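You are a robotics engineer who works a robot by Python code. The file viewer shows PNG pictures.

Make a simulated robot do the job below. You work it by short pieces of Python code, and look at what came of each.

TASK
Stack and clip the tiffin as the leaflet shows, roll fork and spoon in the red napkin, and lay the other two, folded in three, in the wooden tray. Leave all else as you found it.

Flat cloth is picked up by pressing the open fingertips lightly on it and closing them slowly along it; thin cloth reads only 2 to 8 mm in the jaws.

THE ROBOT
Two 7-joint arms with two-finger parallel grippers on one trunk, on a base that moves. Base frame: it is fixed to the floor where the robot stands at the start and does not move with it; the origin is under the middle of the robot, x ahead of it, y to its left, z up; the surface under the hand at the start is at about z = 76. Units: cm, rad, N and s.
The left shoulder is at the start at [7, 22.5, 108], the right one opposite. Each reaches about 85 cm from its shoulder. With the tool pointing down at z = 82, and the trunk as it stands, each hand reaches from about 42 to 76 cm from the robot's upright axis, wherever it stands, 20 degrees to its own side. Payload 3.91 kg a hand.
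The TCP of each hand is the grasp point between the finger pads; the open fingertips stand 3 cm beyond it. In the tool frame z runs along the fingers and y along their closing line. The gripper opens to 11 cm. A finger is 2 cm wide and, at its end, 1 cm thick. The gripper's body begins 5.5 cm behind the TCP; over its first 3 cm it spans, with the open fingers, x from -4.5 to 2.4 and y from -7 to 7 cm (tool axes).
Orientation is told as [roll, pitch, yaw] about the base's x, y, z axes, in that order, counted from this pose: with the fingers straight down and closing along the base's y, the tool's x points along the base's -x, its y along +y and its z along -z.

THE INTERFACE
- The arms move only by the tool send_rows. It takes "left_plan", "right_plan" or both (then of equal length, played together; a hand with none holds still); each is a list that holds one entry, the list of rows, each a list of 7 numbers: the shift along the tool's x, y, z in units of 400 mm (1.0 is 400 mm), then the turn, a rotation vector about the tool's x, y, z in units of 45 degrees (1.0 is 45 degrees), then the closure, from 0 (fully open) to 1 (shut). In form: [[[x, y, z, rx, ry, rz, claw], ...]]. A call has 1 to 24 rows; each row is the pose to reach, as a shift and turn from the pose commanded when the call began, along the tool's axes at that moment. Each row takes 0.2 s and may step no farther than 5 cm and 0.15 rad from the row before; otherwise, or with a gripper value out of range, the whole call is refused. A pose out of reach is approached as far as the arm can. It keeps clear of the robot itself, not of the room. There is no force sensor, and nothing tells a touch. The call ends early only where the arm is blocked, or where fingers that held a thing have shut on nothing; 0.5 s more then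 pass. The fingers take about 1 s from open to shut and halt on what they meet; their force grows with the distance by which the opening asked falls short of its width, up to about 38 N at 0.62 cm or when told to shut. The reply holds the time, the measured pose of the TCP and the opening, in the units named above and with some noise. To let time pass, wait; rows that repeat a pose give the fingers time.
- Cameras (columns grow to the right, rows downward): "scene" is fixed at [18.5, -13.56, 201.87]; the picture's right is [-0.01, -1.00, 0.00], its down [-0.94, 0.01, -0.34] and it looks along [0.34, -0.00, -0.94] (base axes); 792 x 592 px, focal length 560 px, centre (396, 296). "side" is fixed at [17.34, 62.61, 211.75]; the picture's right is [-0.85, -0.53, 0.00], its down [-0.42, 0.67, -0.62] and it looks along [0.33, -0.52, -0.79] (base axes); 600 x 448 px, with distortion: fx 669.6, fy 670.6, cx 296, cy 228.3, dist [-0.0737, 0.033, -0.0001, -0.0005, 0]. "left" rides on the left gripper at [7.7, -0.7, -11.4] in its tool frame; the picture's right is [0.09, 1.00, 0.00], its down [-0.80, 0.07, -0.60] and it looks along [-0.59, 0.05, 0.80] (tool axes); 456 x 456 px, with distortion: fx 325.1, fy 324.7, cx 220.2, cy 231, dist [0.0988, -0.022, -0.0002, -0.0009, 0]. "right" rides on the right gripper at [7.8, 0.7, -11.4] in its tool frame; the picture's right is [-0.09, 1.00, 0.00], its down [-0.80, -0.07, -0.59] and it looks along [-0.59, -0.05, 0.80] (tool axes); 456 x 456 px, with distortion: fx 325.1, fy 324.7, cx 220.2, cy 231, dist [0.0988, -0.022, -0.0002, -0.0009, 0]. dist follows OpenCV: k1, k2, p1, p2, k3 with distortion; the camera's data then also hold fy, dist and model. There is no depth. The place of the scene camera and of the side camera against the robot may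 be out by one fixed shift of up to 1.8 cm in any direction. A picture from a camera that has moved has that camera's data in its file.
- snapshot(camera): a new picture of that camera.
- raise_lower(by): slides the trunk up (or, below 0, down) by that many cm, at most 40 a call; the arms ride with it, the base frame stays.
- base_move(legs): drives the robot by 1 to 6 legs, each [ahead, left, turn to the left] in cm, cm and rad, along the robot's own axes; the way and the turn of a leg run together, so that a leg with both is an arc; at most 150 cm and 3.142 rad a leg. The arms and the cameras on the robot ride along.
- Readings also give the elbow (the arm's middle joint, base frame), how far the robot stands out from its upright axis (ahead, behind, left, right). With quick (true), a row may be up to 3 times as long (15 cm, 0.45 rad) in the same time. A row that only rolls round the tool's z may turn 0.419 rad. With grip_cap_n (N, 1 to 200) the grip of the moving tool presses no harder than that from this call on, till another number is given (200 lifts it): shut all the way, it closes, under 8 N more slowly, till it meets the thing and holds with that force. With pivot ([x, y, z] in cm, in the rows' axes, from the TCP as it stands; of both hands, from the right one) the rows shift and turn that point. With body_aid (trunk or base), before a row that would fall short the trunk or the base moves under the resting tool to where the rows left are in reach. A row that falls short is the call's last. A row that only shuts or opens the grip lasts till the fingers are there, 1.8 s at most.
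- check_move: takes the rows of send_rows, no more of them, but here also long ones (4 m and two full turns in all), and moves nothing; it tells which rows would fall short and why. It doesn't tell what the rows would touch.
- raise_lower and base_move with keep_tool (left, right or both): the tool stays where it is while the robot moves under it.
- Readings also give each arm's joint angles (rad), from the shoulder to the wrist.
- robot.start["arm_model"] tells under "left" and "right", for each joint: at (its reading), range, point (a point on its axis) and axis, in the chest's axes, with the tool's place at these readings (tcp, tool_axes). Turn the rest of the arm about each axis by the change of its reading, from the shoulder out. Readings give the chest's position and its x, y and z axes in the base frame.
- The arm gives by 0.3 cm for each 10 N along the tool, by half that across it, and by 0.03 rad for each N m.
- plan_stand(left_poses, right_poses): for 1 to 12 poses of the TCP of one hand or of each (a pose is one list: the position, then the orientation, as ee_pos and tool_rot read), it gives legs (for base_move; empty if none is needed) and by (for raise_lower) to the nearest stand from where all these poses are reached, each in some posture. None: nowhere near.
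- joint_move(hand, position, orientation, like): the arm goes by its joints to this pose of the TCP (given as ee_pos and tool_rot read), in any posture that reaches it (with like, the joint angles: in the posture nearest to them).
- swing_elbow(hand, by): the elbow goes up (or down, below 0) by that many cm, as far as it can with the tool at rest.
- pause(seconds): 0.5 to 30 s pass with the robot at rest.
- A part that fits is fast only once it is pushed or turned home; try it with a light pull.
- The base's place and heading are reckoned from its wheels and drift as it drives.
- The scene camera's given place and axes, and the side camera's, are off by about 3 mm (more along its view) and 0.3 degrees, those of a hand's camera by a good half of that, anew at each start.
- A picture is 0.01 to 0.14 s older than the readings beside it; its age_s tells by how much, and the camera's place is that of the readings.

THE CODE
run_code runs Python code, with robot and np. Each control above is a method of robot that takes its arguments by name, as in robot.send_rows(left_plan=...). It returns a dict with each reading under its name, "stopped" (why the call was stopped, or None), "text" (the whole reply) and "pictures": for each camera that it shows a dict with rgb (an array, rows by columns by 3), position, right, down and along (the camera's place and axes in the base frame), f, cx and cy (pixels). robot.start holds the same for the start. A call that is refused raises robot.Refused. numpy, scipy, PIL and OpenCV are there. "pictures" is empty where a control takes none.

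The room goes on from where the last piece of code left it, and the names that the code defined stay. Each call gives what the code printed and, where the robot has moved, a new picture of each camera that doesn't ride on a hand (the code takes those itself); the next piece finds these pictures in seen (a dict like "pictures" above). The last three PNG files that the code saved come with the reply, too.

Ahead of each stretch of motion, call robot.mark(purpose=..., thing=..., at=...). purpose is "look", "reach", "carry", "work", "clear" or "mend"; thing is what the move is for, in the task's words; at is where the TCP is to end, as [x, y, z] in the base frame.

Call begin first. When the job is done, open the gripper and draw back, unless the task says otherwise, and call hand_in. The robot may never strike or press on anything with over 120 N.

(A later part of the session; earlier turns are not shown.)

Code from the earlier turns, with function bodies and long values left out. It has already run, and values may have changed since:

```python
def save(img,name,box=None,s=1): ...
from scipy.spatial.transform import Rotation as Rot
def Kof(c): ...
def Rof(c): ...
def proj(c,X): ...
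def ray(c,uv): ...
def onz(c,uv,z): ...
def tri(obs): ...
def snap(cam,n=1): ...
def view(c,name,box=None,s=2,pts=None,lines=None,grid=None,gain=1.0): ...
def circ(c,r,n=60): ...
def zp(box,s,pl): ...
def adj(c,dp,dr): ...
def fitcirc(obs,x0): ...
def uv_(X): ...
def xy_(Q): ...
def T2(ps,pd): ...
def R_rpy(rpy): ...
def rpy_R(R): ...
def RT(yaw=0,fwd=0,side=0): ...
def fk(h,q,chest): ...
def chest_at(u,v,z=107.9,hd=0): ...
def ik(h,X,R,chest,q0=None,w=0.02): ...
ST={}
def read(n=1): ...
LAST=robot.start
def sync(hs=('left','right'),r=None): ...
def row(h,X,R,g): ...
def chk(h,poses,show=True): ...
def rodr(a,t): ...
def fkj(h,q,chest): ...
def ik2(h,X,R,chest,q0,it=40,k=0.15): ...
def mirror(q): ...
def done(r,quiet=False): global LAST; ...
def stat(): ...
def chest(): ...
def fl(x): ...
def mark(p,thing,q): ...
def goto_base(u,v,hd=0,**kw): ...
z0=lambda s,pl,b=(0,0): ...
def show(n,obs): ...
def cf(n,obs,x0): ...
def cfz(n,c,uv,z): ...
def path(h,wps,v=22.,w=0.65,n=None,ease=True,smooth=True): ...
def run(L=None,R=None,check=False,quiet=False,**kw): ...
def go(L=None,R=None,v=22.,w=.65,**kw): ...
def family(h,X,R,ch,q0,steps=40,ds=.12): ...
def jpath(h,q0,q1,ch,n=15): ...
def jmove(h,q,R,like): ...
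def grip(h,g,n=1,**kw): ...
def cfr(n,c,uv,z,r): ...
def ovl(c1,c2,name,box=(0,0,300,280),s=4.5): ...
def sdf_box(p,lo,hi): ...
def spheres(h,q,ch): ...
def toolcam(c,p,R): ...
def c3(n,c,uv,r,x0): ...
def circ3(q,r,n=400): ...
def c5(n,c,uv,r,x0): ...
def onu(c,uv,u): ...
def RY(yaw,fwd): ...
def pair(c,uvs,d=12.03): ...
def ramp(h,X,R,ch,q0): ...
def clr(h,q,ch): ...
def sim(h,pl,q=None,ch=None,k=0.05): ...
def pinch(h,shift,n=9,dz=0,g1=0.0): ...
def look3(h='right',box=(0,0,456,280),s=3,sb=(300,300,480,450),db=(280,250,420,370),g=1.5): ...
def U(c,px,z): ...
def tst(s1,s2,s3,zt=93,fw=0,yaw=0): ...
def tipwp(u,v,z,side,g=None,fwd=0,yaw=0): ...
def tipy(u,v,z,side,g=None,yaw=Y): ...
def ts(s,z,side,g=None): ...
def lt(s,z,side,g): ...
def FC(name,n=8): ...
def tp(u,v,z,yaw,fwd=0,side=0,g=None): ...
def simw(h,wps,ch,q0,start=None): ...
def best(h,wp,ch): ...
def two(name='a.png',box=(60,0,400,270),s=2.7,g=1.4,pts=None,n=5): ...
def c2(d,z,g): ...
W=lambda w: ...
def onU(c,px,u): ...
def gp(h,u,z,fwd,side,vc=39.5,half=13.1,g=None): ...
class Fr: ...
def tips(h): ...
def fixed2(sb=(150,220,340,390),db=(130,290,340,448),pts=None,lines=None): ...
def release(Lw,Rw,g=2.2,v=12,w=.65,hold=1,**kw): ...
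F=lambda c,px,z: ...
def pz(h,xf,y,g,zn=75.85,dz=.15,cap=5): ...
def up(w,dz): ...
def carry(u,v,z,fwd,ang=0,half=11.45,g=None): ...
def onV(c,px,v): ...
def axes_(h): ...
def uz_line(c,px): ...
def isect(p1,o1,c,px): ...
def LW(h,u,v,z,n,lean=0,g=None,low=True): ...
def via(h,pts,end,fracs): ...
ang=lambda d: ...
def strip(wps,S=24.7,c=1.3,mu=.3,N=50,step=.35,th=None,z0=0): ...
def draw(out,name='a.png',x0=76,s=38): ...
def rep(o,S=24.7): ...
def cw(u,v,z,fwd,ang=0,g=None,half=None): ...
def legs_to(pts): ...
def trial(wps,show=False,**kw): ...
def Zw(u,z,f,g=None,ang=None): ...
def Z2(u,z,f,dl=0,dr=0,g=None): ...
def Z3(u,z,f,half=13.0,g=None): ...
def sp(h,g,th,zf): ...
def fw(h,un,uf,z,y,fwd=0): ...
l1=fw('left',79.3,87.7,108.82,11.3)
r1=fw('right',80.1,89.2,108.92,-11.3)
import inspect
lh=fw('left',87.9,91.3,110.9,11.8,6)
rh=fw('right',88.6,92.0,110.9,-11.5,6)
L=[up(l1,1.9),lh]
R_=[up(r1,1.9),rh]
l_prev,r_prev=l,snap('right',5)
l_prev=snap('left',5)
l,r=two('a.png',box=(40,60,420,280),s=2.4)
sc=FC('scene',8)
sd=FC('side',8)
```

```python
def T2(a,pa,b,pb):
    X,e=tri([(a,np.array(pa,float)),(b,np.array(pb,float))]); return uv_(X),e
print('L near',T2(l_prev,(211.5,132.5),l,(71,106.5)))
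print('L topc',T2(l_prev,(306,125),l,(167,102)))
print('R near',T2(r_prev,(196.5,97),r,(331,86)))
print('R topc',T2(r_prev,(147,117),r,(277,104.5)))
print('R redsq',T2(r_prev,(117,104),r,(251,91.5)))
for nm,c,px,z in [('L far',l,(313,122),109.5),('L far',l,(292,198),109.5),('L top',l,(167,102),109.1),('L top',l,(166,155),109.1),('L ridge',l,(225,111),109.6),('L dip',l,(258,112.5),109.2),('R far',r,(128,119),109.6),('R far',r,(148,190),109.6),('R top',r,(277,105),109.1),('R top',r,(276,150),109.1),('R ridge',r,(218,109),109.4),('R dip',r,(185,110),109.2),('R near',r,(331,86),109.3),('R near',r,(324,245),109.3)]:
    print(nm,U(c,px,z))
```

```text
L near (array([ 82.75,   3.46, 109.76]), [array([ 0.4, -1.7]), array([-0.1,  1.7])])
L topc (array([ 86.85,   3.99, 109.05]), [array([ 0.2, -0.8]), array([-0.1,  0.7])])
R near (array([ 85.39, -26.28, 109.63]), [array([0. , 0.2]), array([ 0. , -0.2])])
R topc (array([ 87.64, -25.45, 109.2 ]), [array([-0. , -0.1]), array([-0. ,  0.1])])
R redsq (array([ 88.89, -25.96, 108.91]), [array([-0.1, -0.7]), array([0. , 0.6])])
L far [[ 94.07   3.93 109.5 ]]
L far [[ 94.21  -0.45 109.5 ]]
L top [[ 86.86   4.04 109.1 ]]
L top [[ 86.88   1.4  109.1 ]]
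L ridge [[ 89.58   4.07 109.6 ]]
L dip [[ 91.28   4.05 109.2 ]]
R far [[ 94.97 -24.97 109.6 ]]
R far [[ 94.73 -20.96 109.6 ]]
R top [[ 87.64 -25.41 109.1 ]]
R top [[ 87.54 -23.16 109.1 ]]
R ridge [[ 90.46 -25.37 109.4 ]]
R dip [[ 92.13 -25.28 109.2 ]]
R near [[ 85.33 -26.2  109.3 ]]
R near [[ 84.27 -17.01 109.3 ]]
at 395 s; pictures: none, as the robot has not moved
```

```python
def meas(n=8):
    rs=[robot.snapshot(camera='left') for i in range(n)]; out={}
    for h in('left','right'):
        P=np.array([x[h+'_ee_pos'] for x in rs]); R=Rot.from_matrix([R_rpy(x[h+'_tool_rot']) for x in rs]).mean().as_matrix()
        g=np.mean([x[h+'_opening'] for x in rs]); p=P.mean(0)+3*R[:,2]
        a,b=uv_(p+g/2*R[:,1]),uv_(p-g/2*R[:,1])
        if a[0]>b[0]: a,b=b,a
        out[h]=(a,b,g); print(h,'near pad',np.round(a,3),'far pad',np.round(b,3),'g %.2f'%g,'sd z %.3f'%P[:,2].std())
    return out
np.set_printoptions(precision=2,suppress=True)
meas()
zl,zr=109.35,109.38
la=fw('left',87.75,90.75,zl,11.8,7); ra=fw('right',88.45,91.45,zr,-11.5,7)
mark('mend','cream napkin',la[0])
go([la],[ra],v=3.5)
m=meas()
l,r=two('a.png',box=(40,60,420,280),s=2.4,n=8)
```

```text
Traceback (most recent call last):
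  File "code225", line 11, in <module>
    meas()
    ~~~~^^
  File "code225", line 4, in meas
    P=np.array([x[h+'_ee_pos'] for x in rs]); R=Rot.from_matrix([R_rpy(x[h+'_tool_rot']) for x in rs]).mean().as_matrix()
                ~^^^^^^^^^^^^^
KeyError: 'left_ee_pos'
at 395 s; pictures: none, as the robot has not moved
```

```python
x=robot.snapshot(camera='left'); print(x.keys(), x['text']); print({k:v for k,v in x['pictures']['left'].items() if k!='rgb'})
for cam in('left','right'):
    P=np.array([robot.snapshot(camera=cam)['pictures'][cam]['position'] for i in range(8)]); print(cam,P.mean(0),np.round(P.std(0),4).tolist())
print(LAST['text'])
```

```text
dict_keys(['stopped', 'text', 'taken', 'pictures']) taken
{'position': array([ 84.39, -23.24, 125.41]), 'right': array([ 0.97, -0.23,  0.1 ]), 'down': array([-0.25, -0.76,  0.6 ]), 'along': array([-0.06, -0.6 , -0.8 ]), 'f': 325.1, 'cx': 220.2, 'cy': 231.0, 'fy': 324.7, 'dist': array([ 0.1 , -0.02, -0.  , -0.  ,  0.  ]), 'model': 'radial', 'age_s': 0.094}
left [ 84.39 -23.24 125.41] [0.0, 0.0, 0.0]
right [ 71.72 -59.94 125.58] [0.0, 0.0, 0.0]
time_s: 395.5
left_ee_pos: [83.64, -31.17, 114.04]
left_tool_rot: [0.101, 0.0, -1.894]
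left_opening: 3.43
left_joint angles: [1.721, 0.056, -2.169, 0.829, -1.138, 0.421, 0.888]
left_elbow: [61.3, -8.9, 147.6]
right_ee_pos: [75.96, -53.18, 114.19]
right_tool_rot: [-0.103, -0.002, 1.246]
right_opening: 3.37
right_joint angles: [0.764, -0.094, -0.145, 1.122, 0.087, -1.784, -1.517]
right_elbow: [39.3, -45.4, 124.0]
left joints allow a turn about the tool's z of: [4.189, -2.443]
right joints allow a turn about the tool's z of: [1.222, -2.793]
trunk travel left (down, up): [-93.7, 0.3]
robot x, y, heading: [18.69, -17.16, -0.357]
stands out: [71.0, 26.0, 30.0, 28.0]
chest position: [19.63, -17.44, 144.2]
chest axes: [[0.9367, -0.3501, -0.0058], [0.3501, 0.9367, 0.0002], [0.0053, -0.0022, 1.0]]
at 395 s; pictures: none, as the robot has not moved
```

```python
def meas():
    out={}
    for h in('left','right'):
        R=R_rpy(LAST[h+'_tool_rot']); g=LAST[h+'_opening']; p=np.array(LAST[h+'_ee_pos'])+3*R[:,2]
        a,b=uv_(p+g/2*R[:,1]),uv_(p-g/2*R[:,1])
        if a[0]>b[0]: a,b=b,a
        out[h]=(a,b,g); print(h,'near pad',a,'far pad',b,'g %.2f'%g)
    return out
meas()
zl,zr=109.37,109.38
la=fw('left',87.75,90.75,zl,11.8,7); ra=fw('right',88.45,91.45,zr,-11.5,7)
mark('mend','cream napkin',la[0])
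go([la],[ra],v=3.5)
m=meas()
l,r=two('a.png',box=(40,60,420,280),s=2.4,n=8)
```

```text
left near pad [ 87.85   0.89 110.88] far pad [ 91.26   1.04 111.23] g 3.43
right near pad [ 88.62 -22.4  111.03] far pad [ 91.97 -22.26 111.38] g 3.37
left uv [ 88.85   1.   112.56] z [ 0.12  0.   -0.99] x [-0.04  1.   -0.  ] open 3.14 q [ 1.7   0.09 -2.15  0.88 -1.11  0.36  0.92] elb [ 60.4   14.56 147.  ]
right uv [ 89.55 -22.3  112.64] z [ 0.13  0.01 -0.99] x [ 0.04 -1.   -0.  ] open 2.97 q [ 0.72 -0.09 -0.15  1.15  0.08 -1.74 -1.51] elb [ 52.07 -28.39 123.  ]
base [23.61 -9.3 ] hd 0.6 chest z 144.2 t 397.5
 err left [-0.03  0.21  0.03] [-0.12  0.12 -0.09]
 err right [-0.03  0.22  0.1 ] [ 0.18 -0.21 -0.06]
left near pad [ 87.65   0.94 109.39] far pad [ 90.77   1.07 109.77] g 3.14
right near pad [ 88.46 -22.33 109.48] far pad [ 91.4  -22.21 109.85] g 2.97
at 398 s; pictures: scene, side, a.png
```

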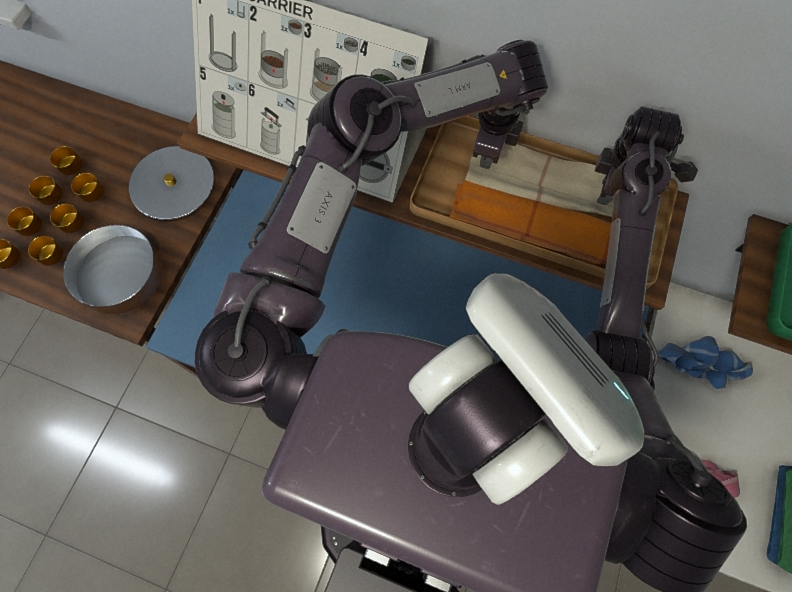

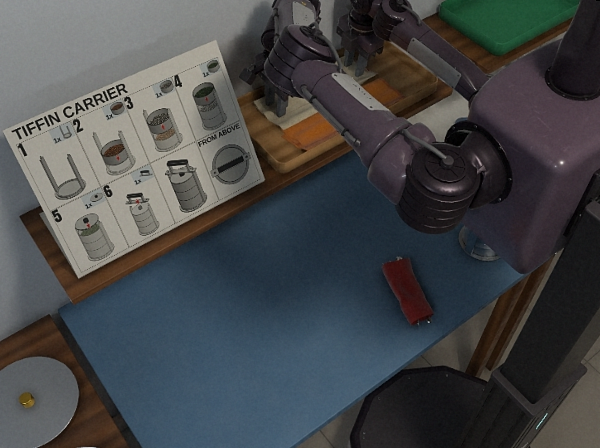

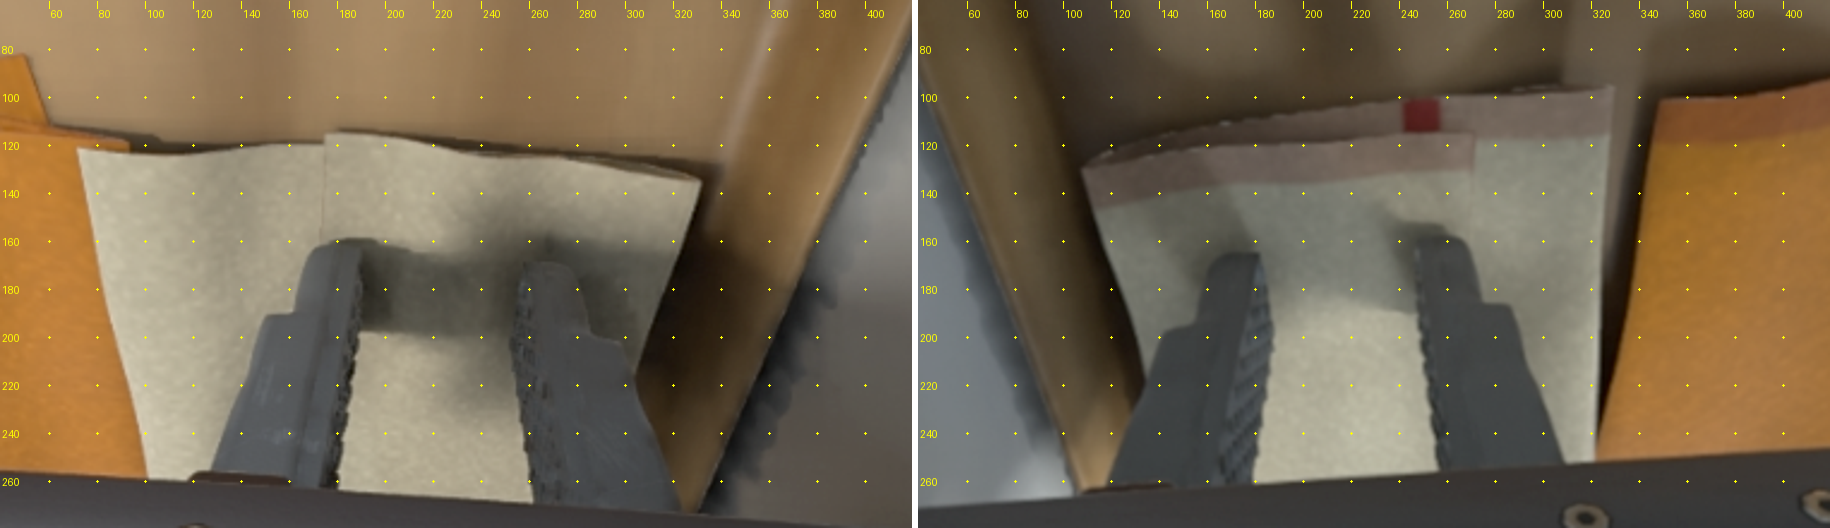

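```python
import cv2
def rect(c,u0,u1,v0,v1,z=109.15,res=0.02):
    us=np.arange(u0,u1,res); vs=np.arange(v1,v0,-res)
    UU,VV=np.meshgrid(us,vs); P=xy_(np.c_[UU.ravel(),VV.ravel(),np.full(UU.size,z)])
    px=np.array(proj(c,P),np.float32).reshape(*UU.shape,2)
    return cv2.remap(c['rgb'],px[...,0],px[...,1],cv2.INTER_CUBIC)
FEAT={'left':{'hem':(86.86,4.0,109.1),'near':(82.75,3.4,109.76),'far':(94.07,3.93,109.5)},'right':{'hem':(87.62,-25.1,109.15),'near':(85.39,-26.25,109.6),'far':(94.95,-24.97,109.6),'sq':(88.55,-26.0,109.0)}}
REF={'left':l,'right':r}
def track(cs):
    out={}
    for h,c in cs.items():
        s=h+': '
        for k,(u,v,z) in FEAT[h].items():
            t=rect(REF[h],u-.6,u+.6,v-.6,v+.6,z).astype(np.float32); im=rect(c,u-2.4,u+2.4,v-1.2,v+1.2,z).astype(np.float32)
            m=cv2.matchTemplate(im,t,cv2.TM_CCOEFF_NORMED); j,i=np.unravel_index(m.argmax(),m.shape)
            d=(i*.02-1.8,.6-j*.02); out[h,k]=d; s+='%s du %.2f dv %.2f (%.2f) | '%(k,d[0],d[1],m.max())
        print(s)
    return out
def nudge(dl=None,dr=None,n=2):
    pl={}
    for h,d in(('left',dl),('right',dr)):
        if d is not None:
            s=ST[h]; pl[h]=[(s['p']+xy_(np.array(d,float)*i/n),s['R'],s['g']) for i in range(1,n+1)]
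    run(pl.get('left'),pl.get('right'),quiet=True); meas()
nudge((.35,0,-.12),(.35,0,-.12))
l,r=two('a.png',box=(40,60,420,280),s=2.4,n=8)
tk=track({'left':l,'right':r})
```

```text
left near pad [ 88.07   0.91 109.26] far pad [ 91.18   1.05 109.64] g 3.14
right near pad [ 88.82 -22.38 109.36] far pad [ 91.77 -22.26 109.73] g 2.97
left: hem du 0.00 dv 0.00 (0.99) | near du 0.02 dv 0.00 (1.00) | far du -0.04 dv 0.00 (1.00) | 
right: hem du 0.38 dv -0.08 (0.96) | near du 0.08 dv -0.04 (0.97) | far du 0.16 dv 0.00 (0.96) | sq du 0.14 dv -0.04 (0.93) |
at 398 s; pictures: scene, side, a.png
```

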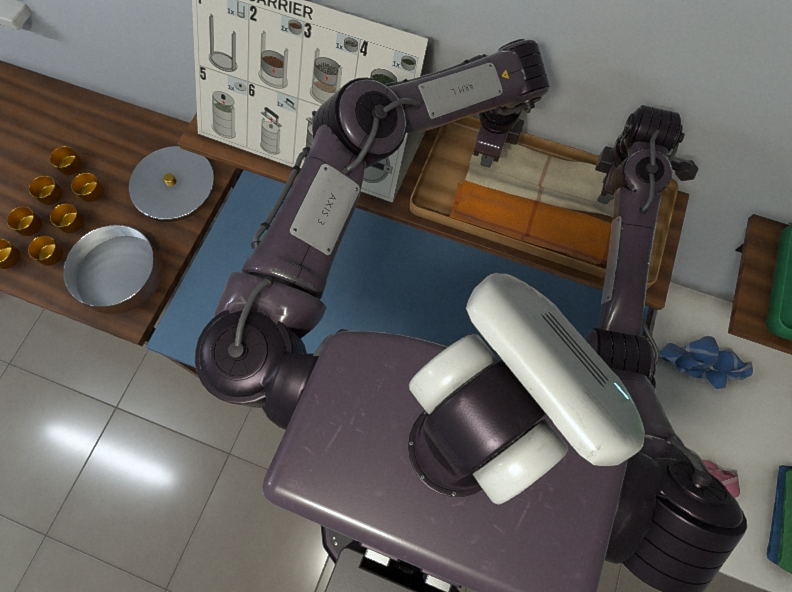

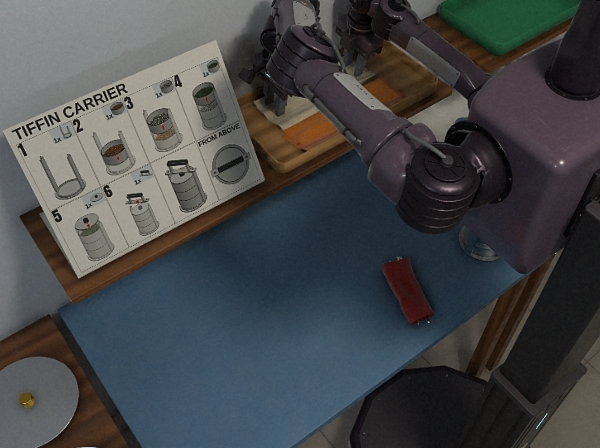

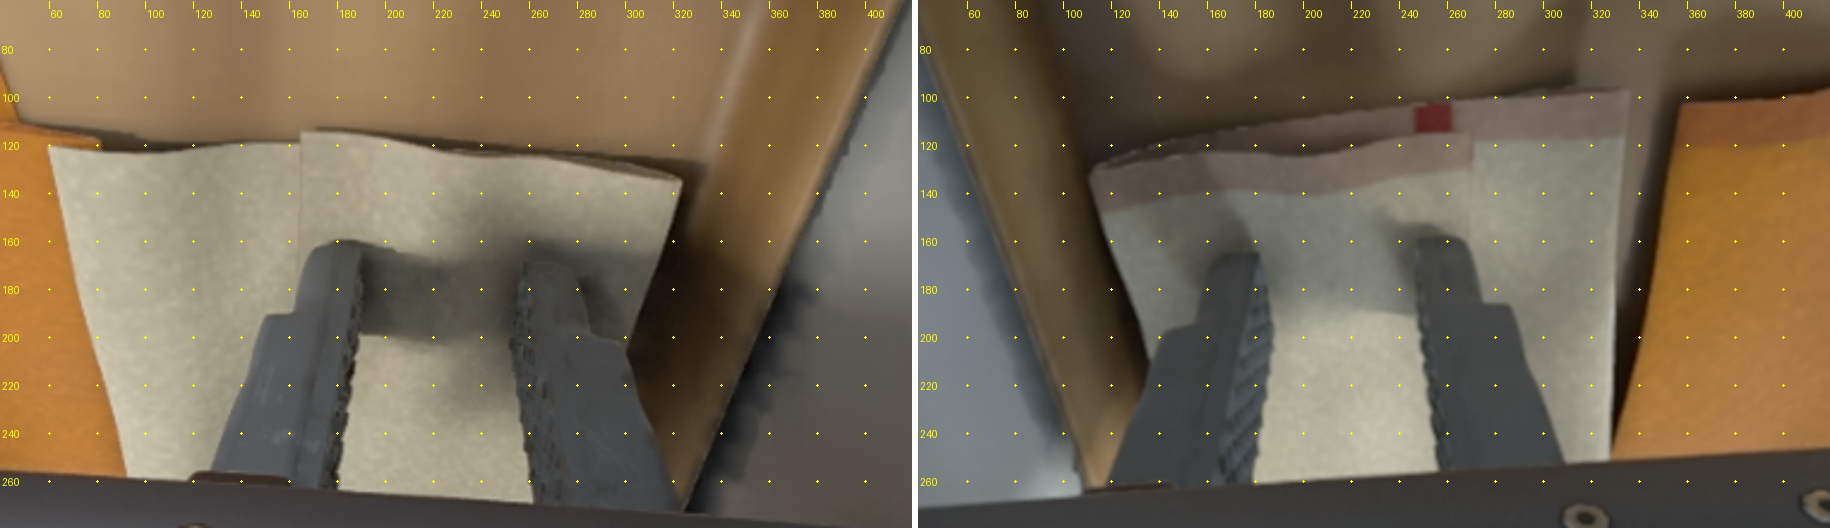

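```python
def nudge2(dl=None,dr=None,n=2):
    "height first, then along"
    pl={}
    for h,d in(('left',dl),('right',dr)):
        if d is not None:
            s=ST[h]; d=np.array(d,float); pl[h]=[(s['p']+xy_(np.array([d[0]*i/n,d[1]*i/n,d[2]])),s['R'],s['g']) for i in range(0,n+1)]
    run(pl.get('left'),pl.get('right'),quiet=True); meas()
nudge2((.3,0,-.06),(.4,0,.08))
l,r=two('a.png',box=(40,60,420,280),s=2.4,n=8)
tk=track({'left':l,'right':r})
```

```text
left near pad [ 88.38   0.92 109.22] far pad [ 91.5    1.06 109.6 ] g 3.14
right near pad [ 89.22 -22.35 109.45] far pad [ 92.16 -22.22 109.82] g 2.97
left: hem du 0.16 dv 0.04 (0.98) | near du 0.04 dv 0.04 (0.99) | far du -0.04 dv 0.02 (1.00) | 
right: hem du 0.32 dv -0.12 (0.92) | near du 0.10 dv 0.00 (0.98) | far du 0.22 dv 0.02 (0.96) | sq du 0.12 dv -0.06 (0.87) |
at 399 s; pictures: scene, side, a.png
```

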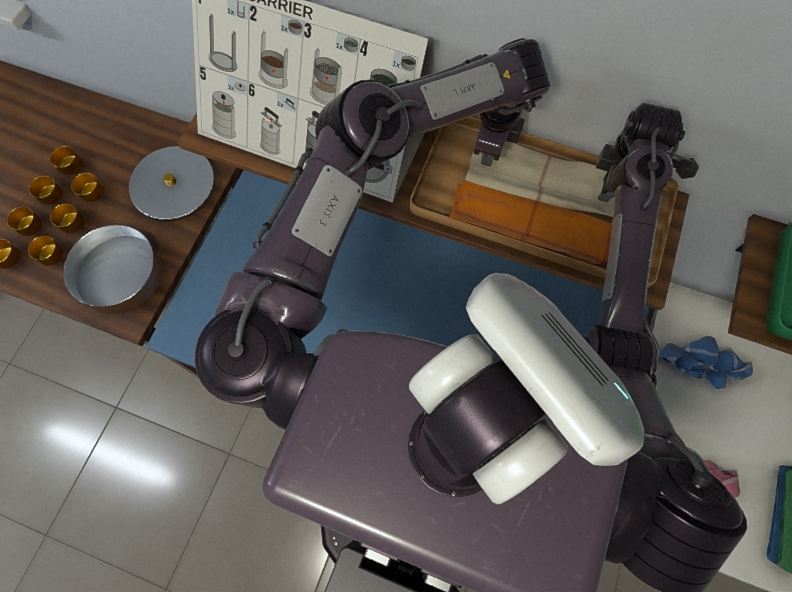

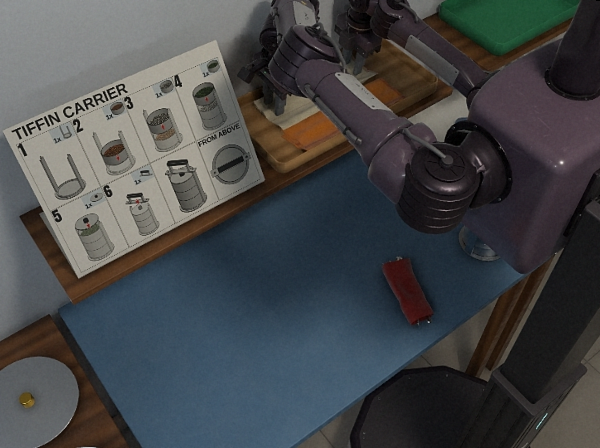

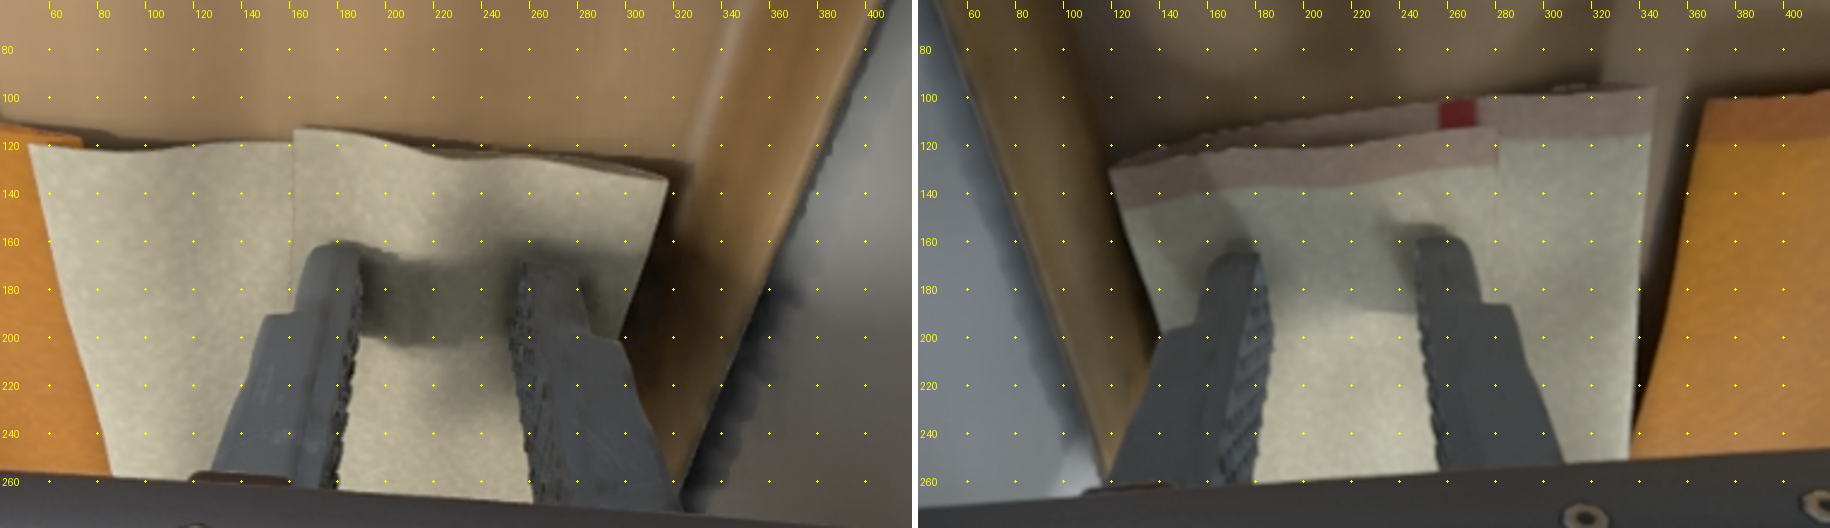

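```python
nudge2((.45,0,-.02),(.4,0,-.055))
l,r=two('a.png',box=(40,60,420,280),s=2.4,n=8)
tk=track({'left':l,'right':r})
```

```text
left near pad [ 89.32   1.   109.32] far pad [ 91.33   1.09 109.57] g 2.02
right near pad [ 89.58 -22.36 109.38] far pad [ 92.52 -22.23 109.75] g 2.97
left: hem du -1.48 dv -0.26 (0.77) | near du 0.08 dv 0.04 (0.99) | far du -0.06 dv 0.22 (0.89) | 
right: hem du 0.48 dv -0.18 (0.91) | near du 0.12 dv -0.02 (0.96) | far du 0.36 dv -0.04 (0.84) | sq du 0.16 dv -0.14 (0.78) |
at 402 s; pictures: scene, side, a.png
```

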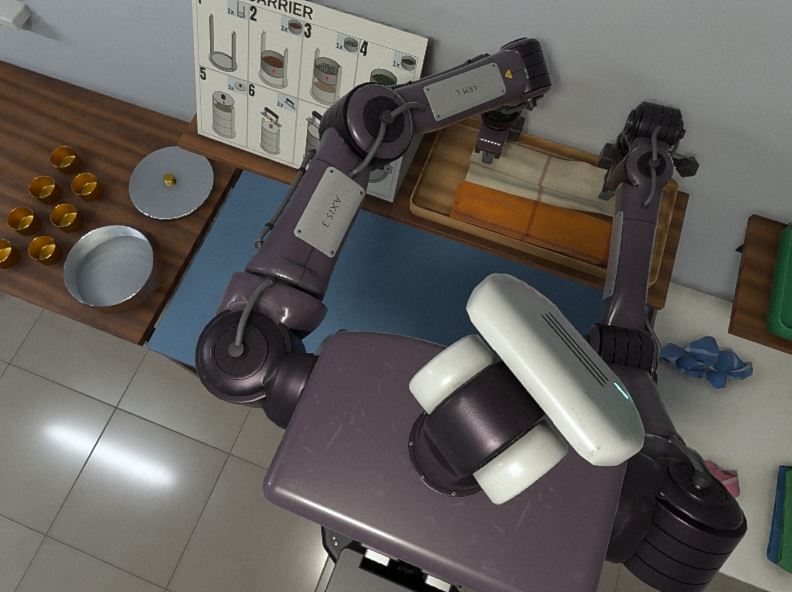

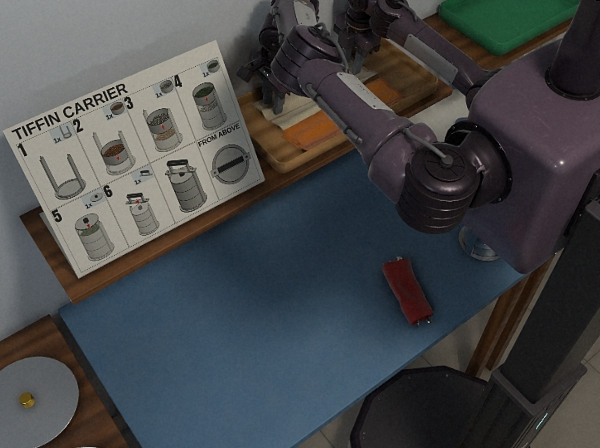

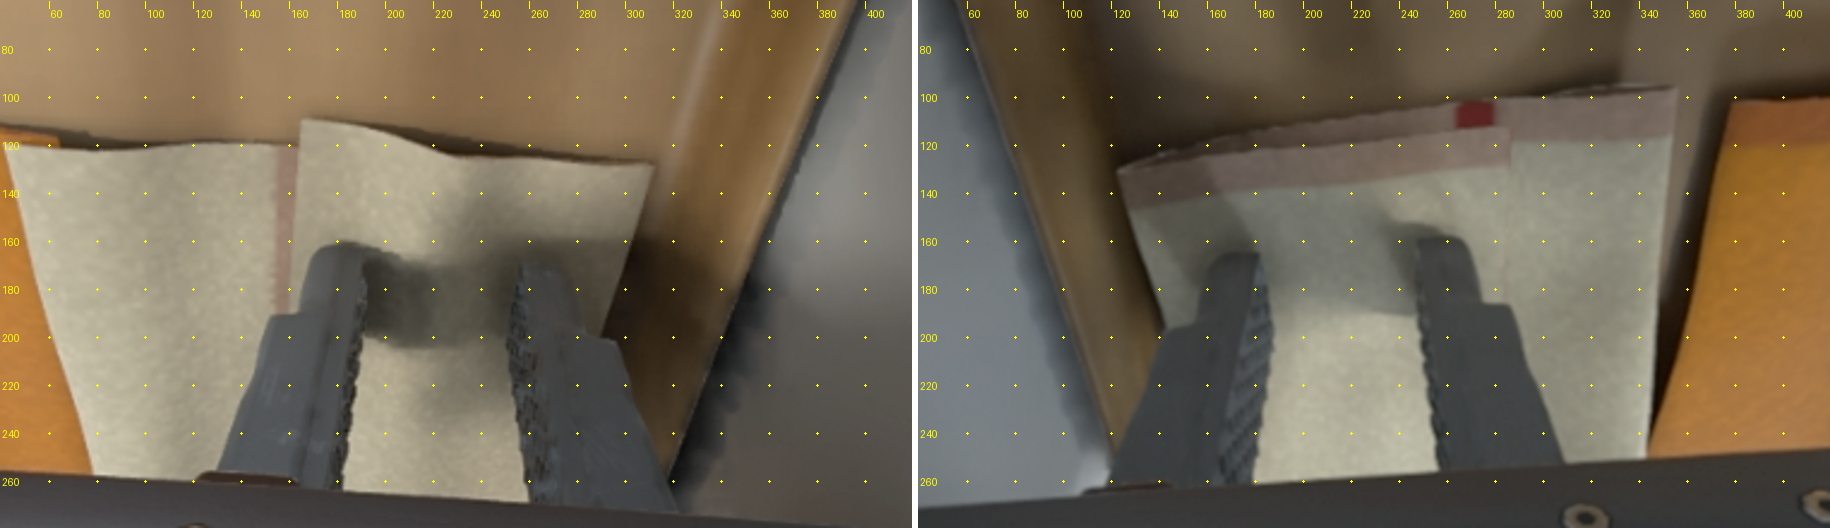

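```python
print(LAST['text'][:400])
for h in('left','right'): print(h,uv_(ST[h]['p']+3*ST[h]['R'][:,2]),ST[h]['g'])
lb=fw('left',89.95,91.45,109.20,11.8,8.5); rb=fw('right',90.45,92.05,109.28,-11.5,8)
print(lb[0],rb[0])
PL=path('left',[lb],n=4,ease=False); PR=path('right',[rb],n=4,ease=False)
run(PL,PR); meas()
l,r=two('a.png',box=(40,60,420,280),s=2.4,n=8)
tk=track({'left':l,'right':r})
```

```text
time_s: 401.3
left_ee_pos: [84.32, -31.35, 112.42]
left_tool_rot: [0.124, 0.002, -1.895]
left_opening: 2.02
left_joint angles: [1.681, 0.038, -2.18, 0.784, -1.105, 0.398, 0.88]
left_elbow: [61.2, -9.4, 146.4]
right_ee_pos: [76.61, -53.4, 112.54]
right_tool_rot: [-0.126, -0.004, 1.246]
right_opening: 2.97
right_joint angles: [0.759, -0.096, -0.138, 1.08, 0.079, -1.716, -1.513]
right_elbow: [39.2, -
left [ 90.35   0.8  109.35] 3.0
right [ 91.1  -22.5  109.47] 3.0
[ 90.26   0.78 112.28] [ 90.83 -22.52 112.36]
left uv [ 90.16   0.98 112.33] z [ 0.15  0.   -0.99] x [-0.04  1.   -0.  ] open 1.52 q [ 1.68  0.07 -2.16  0.83 -1.08  0.35  0.9 ] elb [ 60.52  13.97 146.5 ]
right uv [ 90.87 -22.37 112.45] z [ 0.14  0.01 -0.99] x [ 0.04 -1.    0.  ] open 1.45 q [ 0.75 -0.09 -0.14  1.09  0.08 -1.7  -1.51] elb [ 52.8  -28.33 123.8 ]
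base [23.61 -9.3 ] hd 0.6 chest z 144.2 t 403.3
 err left [-0.09  0.2   0.05] [-0.16 -0.33 -0.14]
 err right [0.03 0.15 0.09] [ 0.   -0.02 -0.06]
left near pad [ 89.87   0.95 109.25] far pad [ 91.38   1.02 109.48] g 1.52
right near pad [ 90.57 -22.38 109.38] far pad [ 92.   -22.32 109.58] g 1.45
left: hem du -1.28 dv -0.26 (0.73) | near du 0.18 dv 0.06 (0.98) | far du 0.12 dv -0.04 (0.92) | 
right: hem du 0.42 dv -0.18 (0.90) | near du 0.12 dv 0.00 (0.97) | far du 0.42 dv 0.04 (0.89) | sq du 0.16 dv -0.14 (0.73) |
at 403 s; pictures: scene, side, a.png
```

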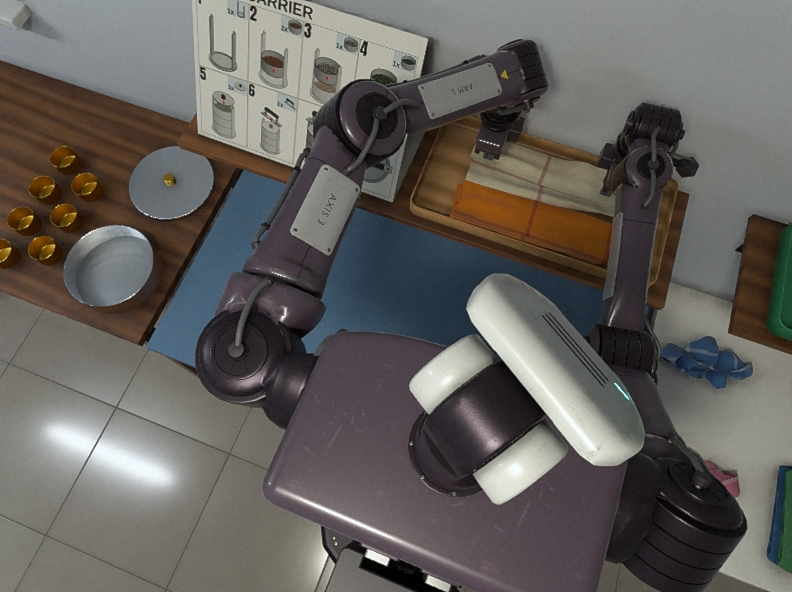

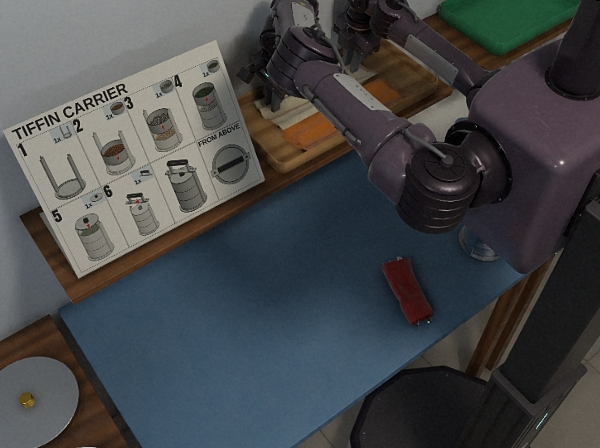

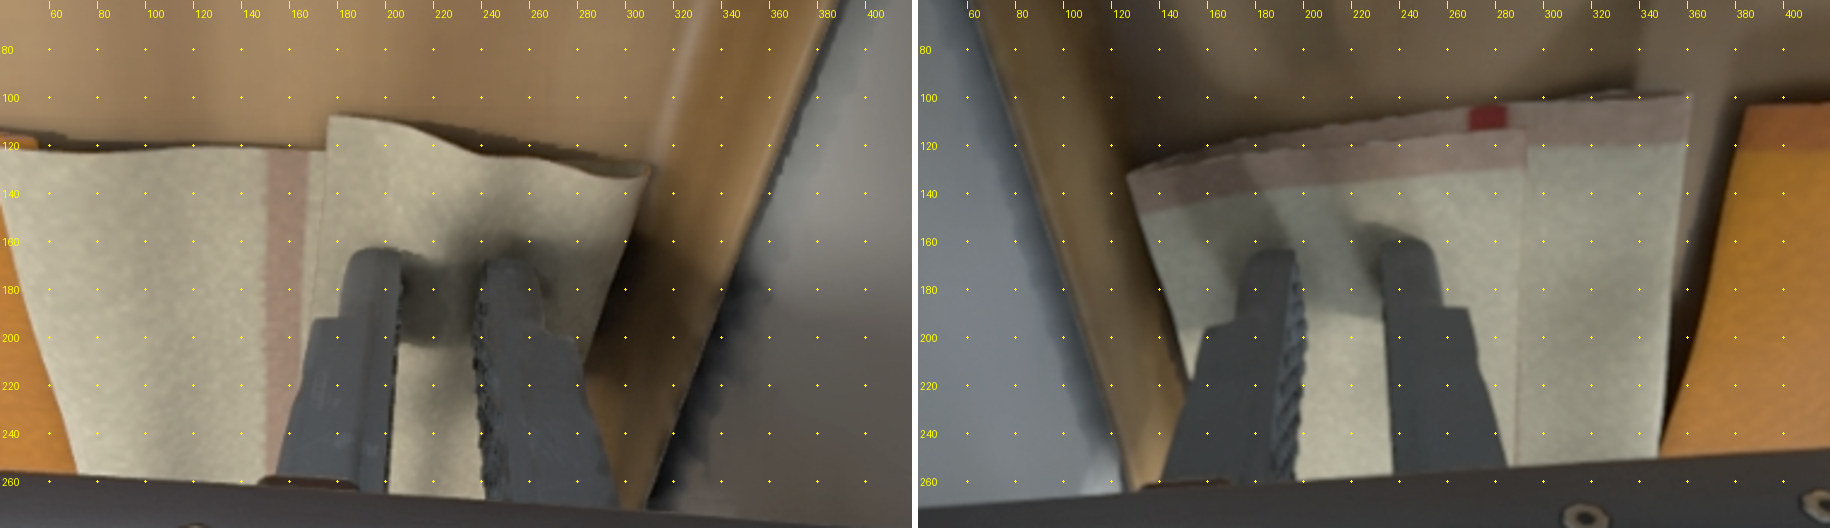

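```python
view(l,'a.png',(140,90,330,270),6,gain=1.3,grid=20)
view(r,'b.png',(110,90,330,270),6,gain=1.5,grid=20)
sd=FC('side',10); view(sd,'c.png',(245,60,325,140),12,grid=10,gain=1.4)
print(U(l,(177,107),109.1),U(l,(169,200),109.1),U(l,(165,240),109.1),U(l,(310,130),109.5))
```

```text
[[ 88.4    4.45 109.1 ]] [[ 88.21  -0.16 109.1 ]] [[ 88.08  -2.77 109.1 ]] [[ 94.47   4.05 109.5 ]]
at 403 s; pictures: a.png, b.png, c.png
```

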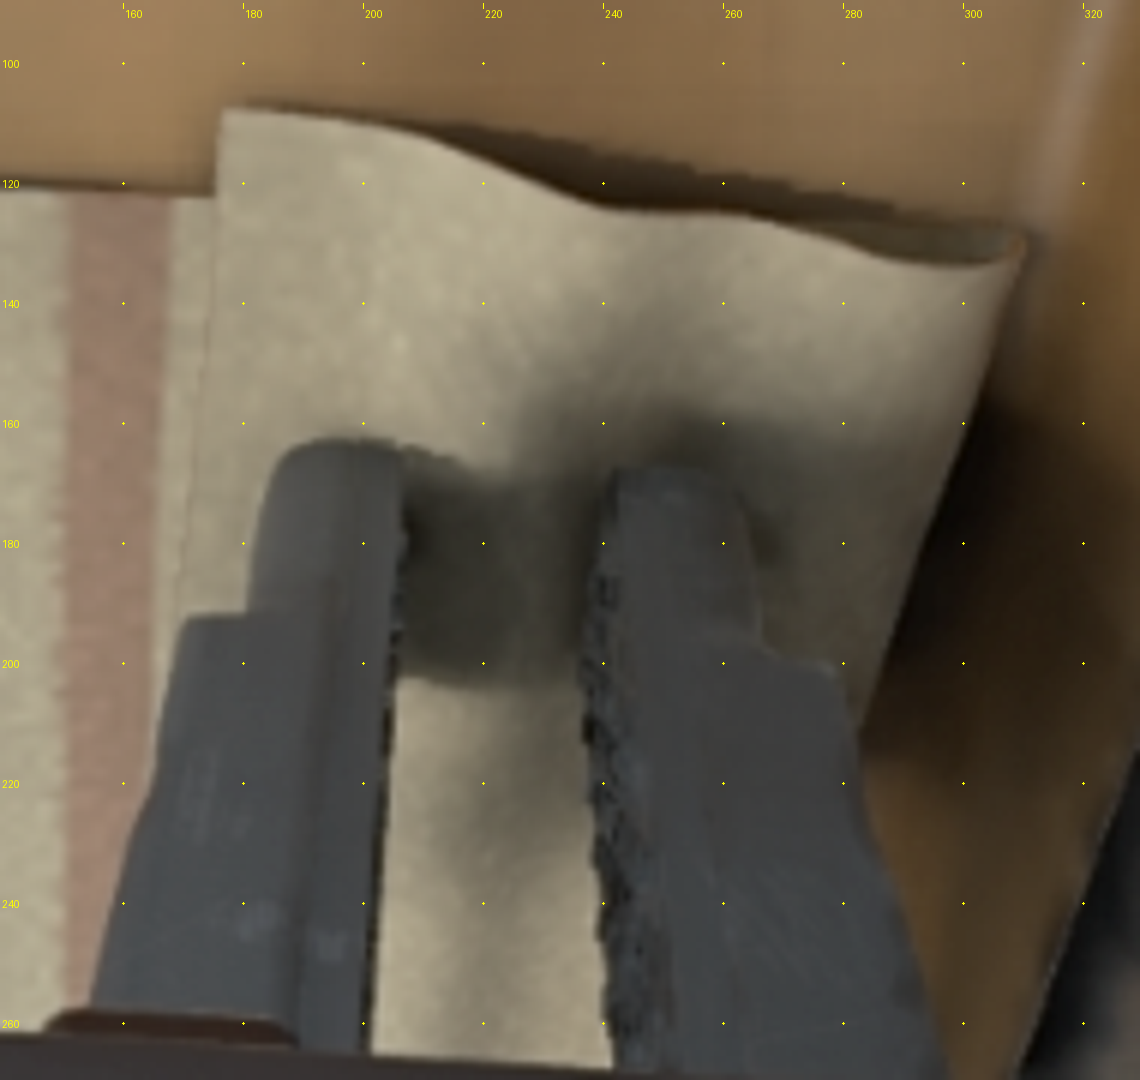

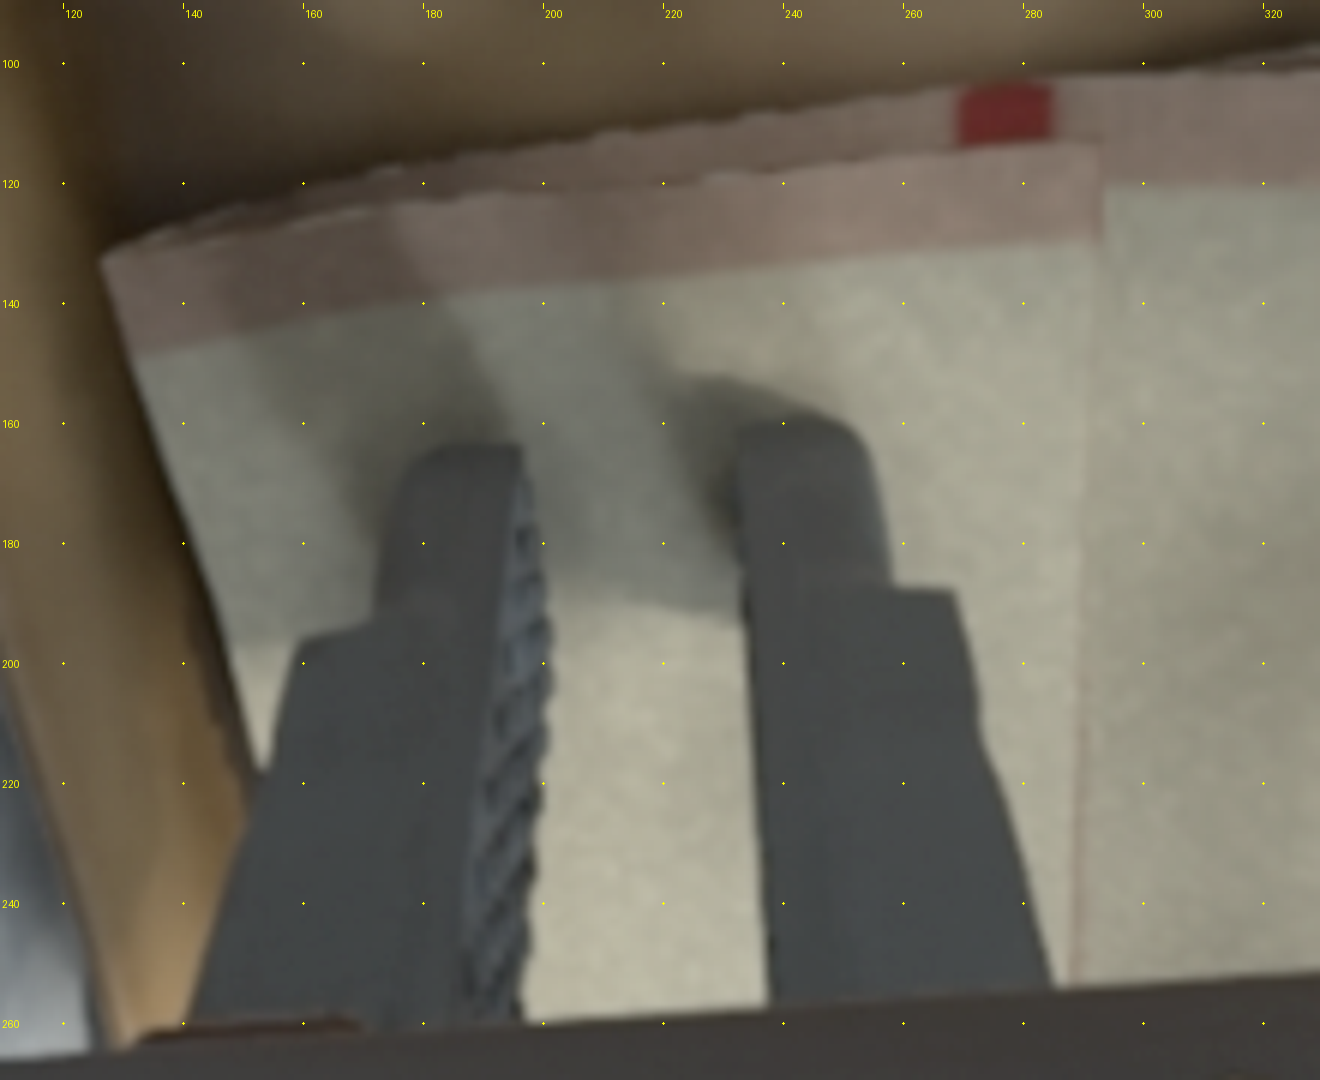

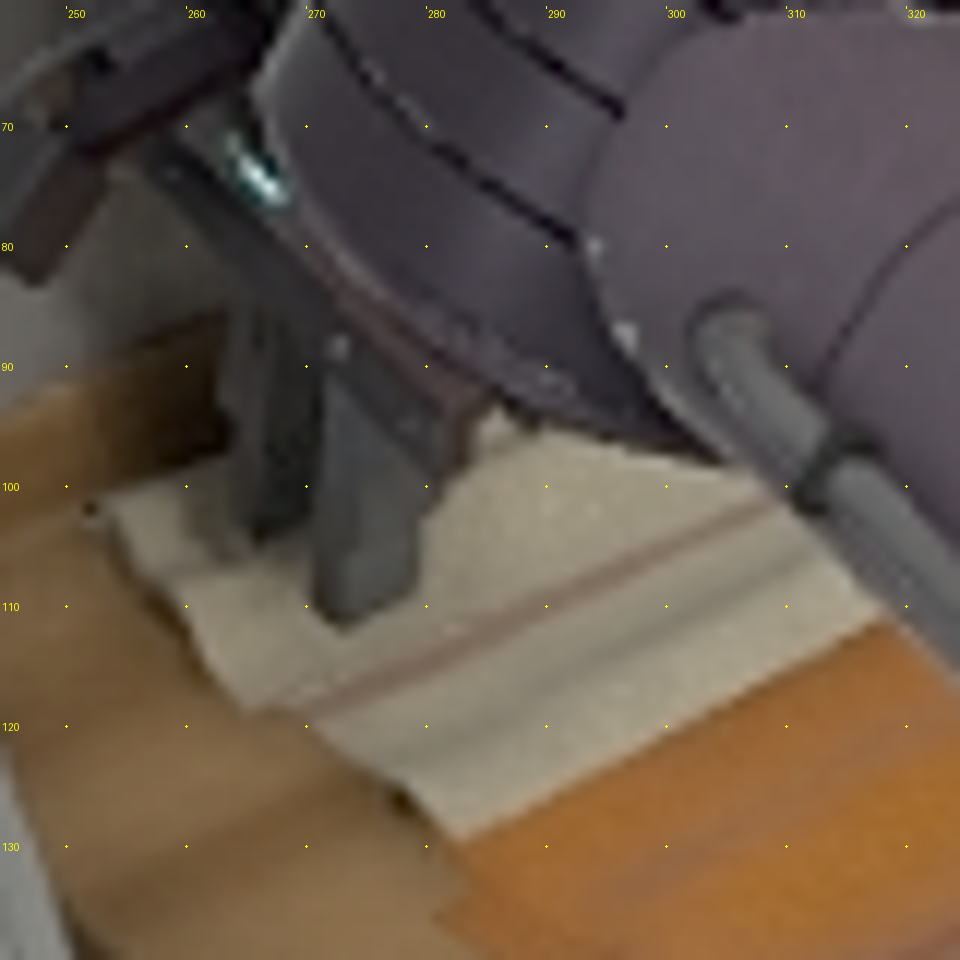

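```python
lc1=fw('left',89.95,91.15,109.21,11.8,6.5)
lc2=fw('left',90.10,90.90,109.21,11.8,6.5)
lc3=fw('left',90.20,90.65,109.22,11.8,6.5)
lc4=(lc3[0],lc3[1],0.0)
PL=[W(lc1),W(lc2),W(lc3),W(lc4),W(lc4),W(lc4)]
r_a=fw('right',89.9,92.0,109.50,-11.5,7)
r_b=fw('right',88.85,91.9,109.55,-11.5,5.5)
r_c=fw('right',88.85,91.9,109.25,-11.5,5.5)
PR=[W(r_a),W(r_b),W(r_b),W(r_b),W(up(r_c,.12)),W(r_c)]
run(PL,PR); meas()
l,r=two('a.png',box=(40,60,420,280),s=2.4,n=8)
tk=track({'left':l,'right':r})
```

```text
left uv [ 90.02   0.97 112.32] z [ 0.11  0.01 -0.99] x [-0.04  1.    0.  ] open 0.18 q [ 1.67  0.02 -2.18  0.75 -1.11  0.41  0.87] elb [ 60.54  12.8  146.1 ]
right uv [ 90.04 -22.33 112.52] z [ 0.1   0.01 -1.  ] x [ 0.04 -1.   -0.  ] open 3.07 q [ 0.76 -0.1  -0.14  1.09  0.07 -1.75 -1.51] elb [ 52.85 -28.2  123.9 ]
base [23.61 -9.3 ] hd 0.6 chest z 144.2 t 405.5
 err left [-0.07  0.19  0.09] [ 0.12 -0.08  0.03]
 err right [-0.05  0.18  0.14] [ 0.11  0.   -0.06]
left near pad [ 90.27   0.99 109.33] far pad [ 90.45   1.   109.35] g 0.18
right near pad [ 88.8  -22.38 109.39] far pad [ 91.85 -22.25 109.68] g 3.07
left: hem du -1.08 dv -0.04 (0.78) | near du -0.16 dv 0.08 (0.95) | far du -0.88 dv 0.42 (0.96) | 
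right: hem du -1.80 dv -0.22 (0.80) | near du 0.04 dv -0.58 (0.82) | far du -0.12 dv 0.42 (0.92) | sq du 0.42 dv 0.40 (0.91) |
at 406 s; pictures: scene, side, a.png
```

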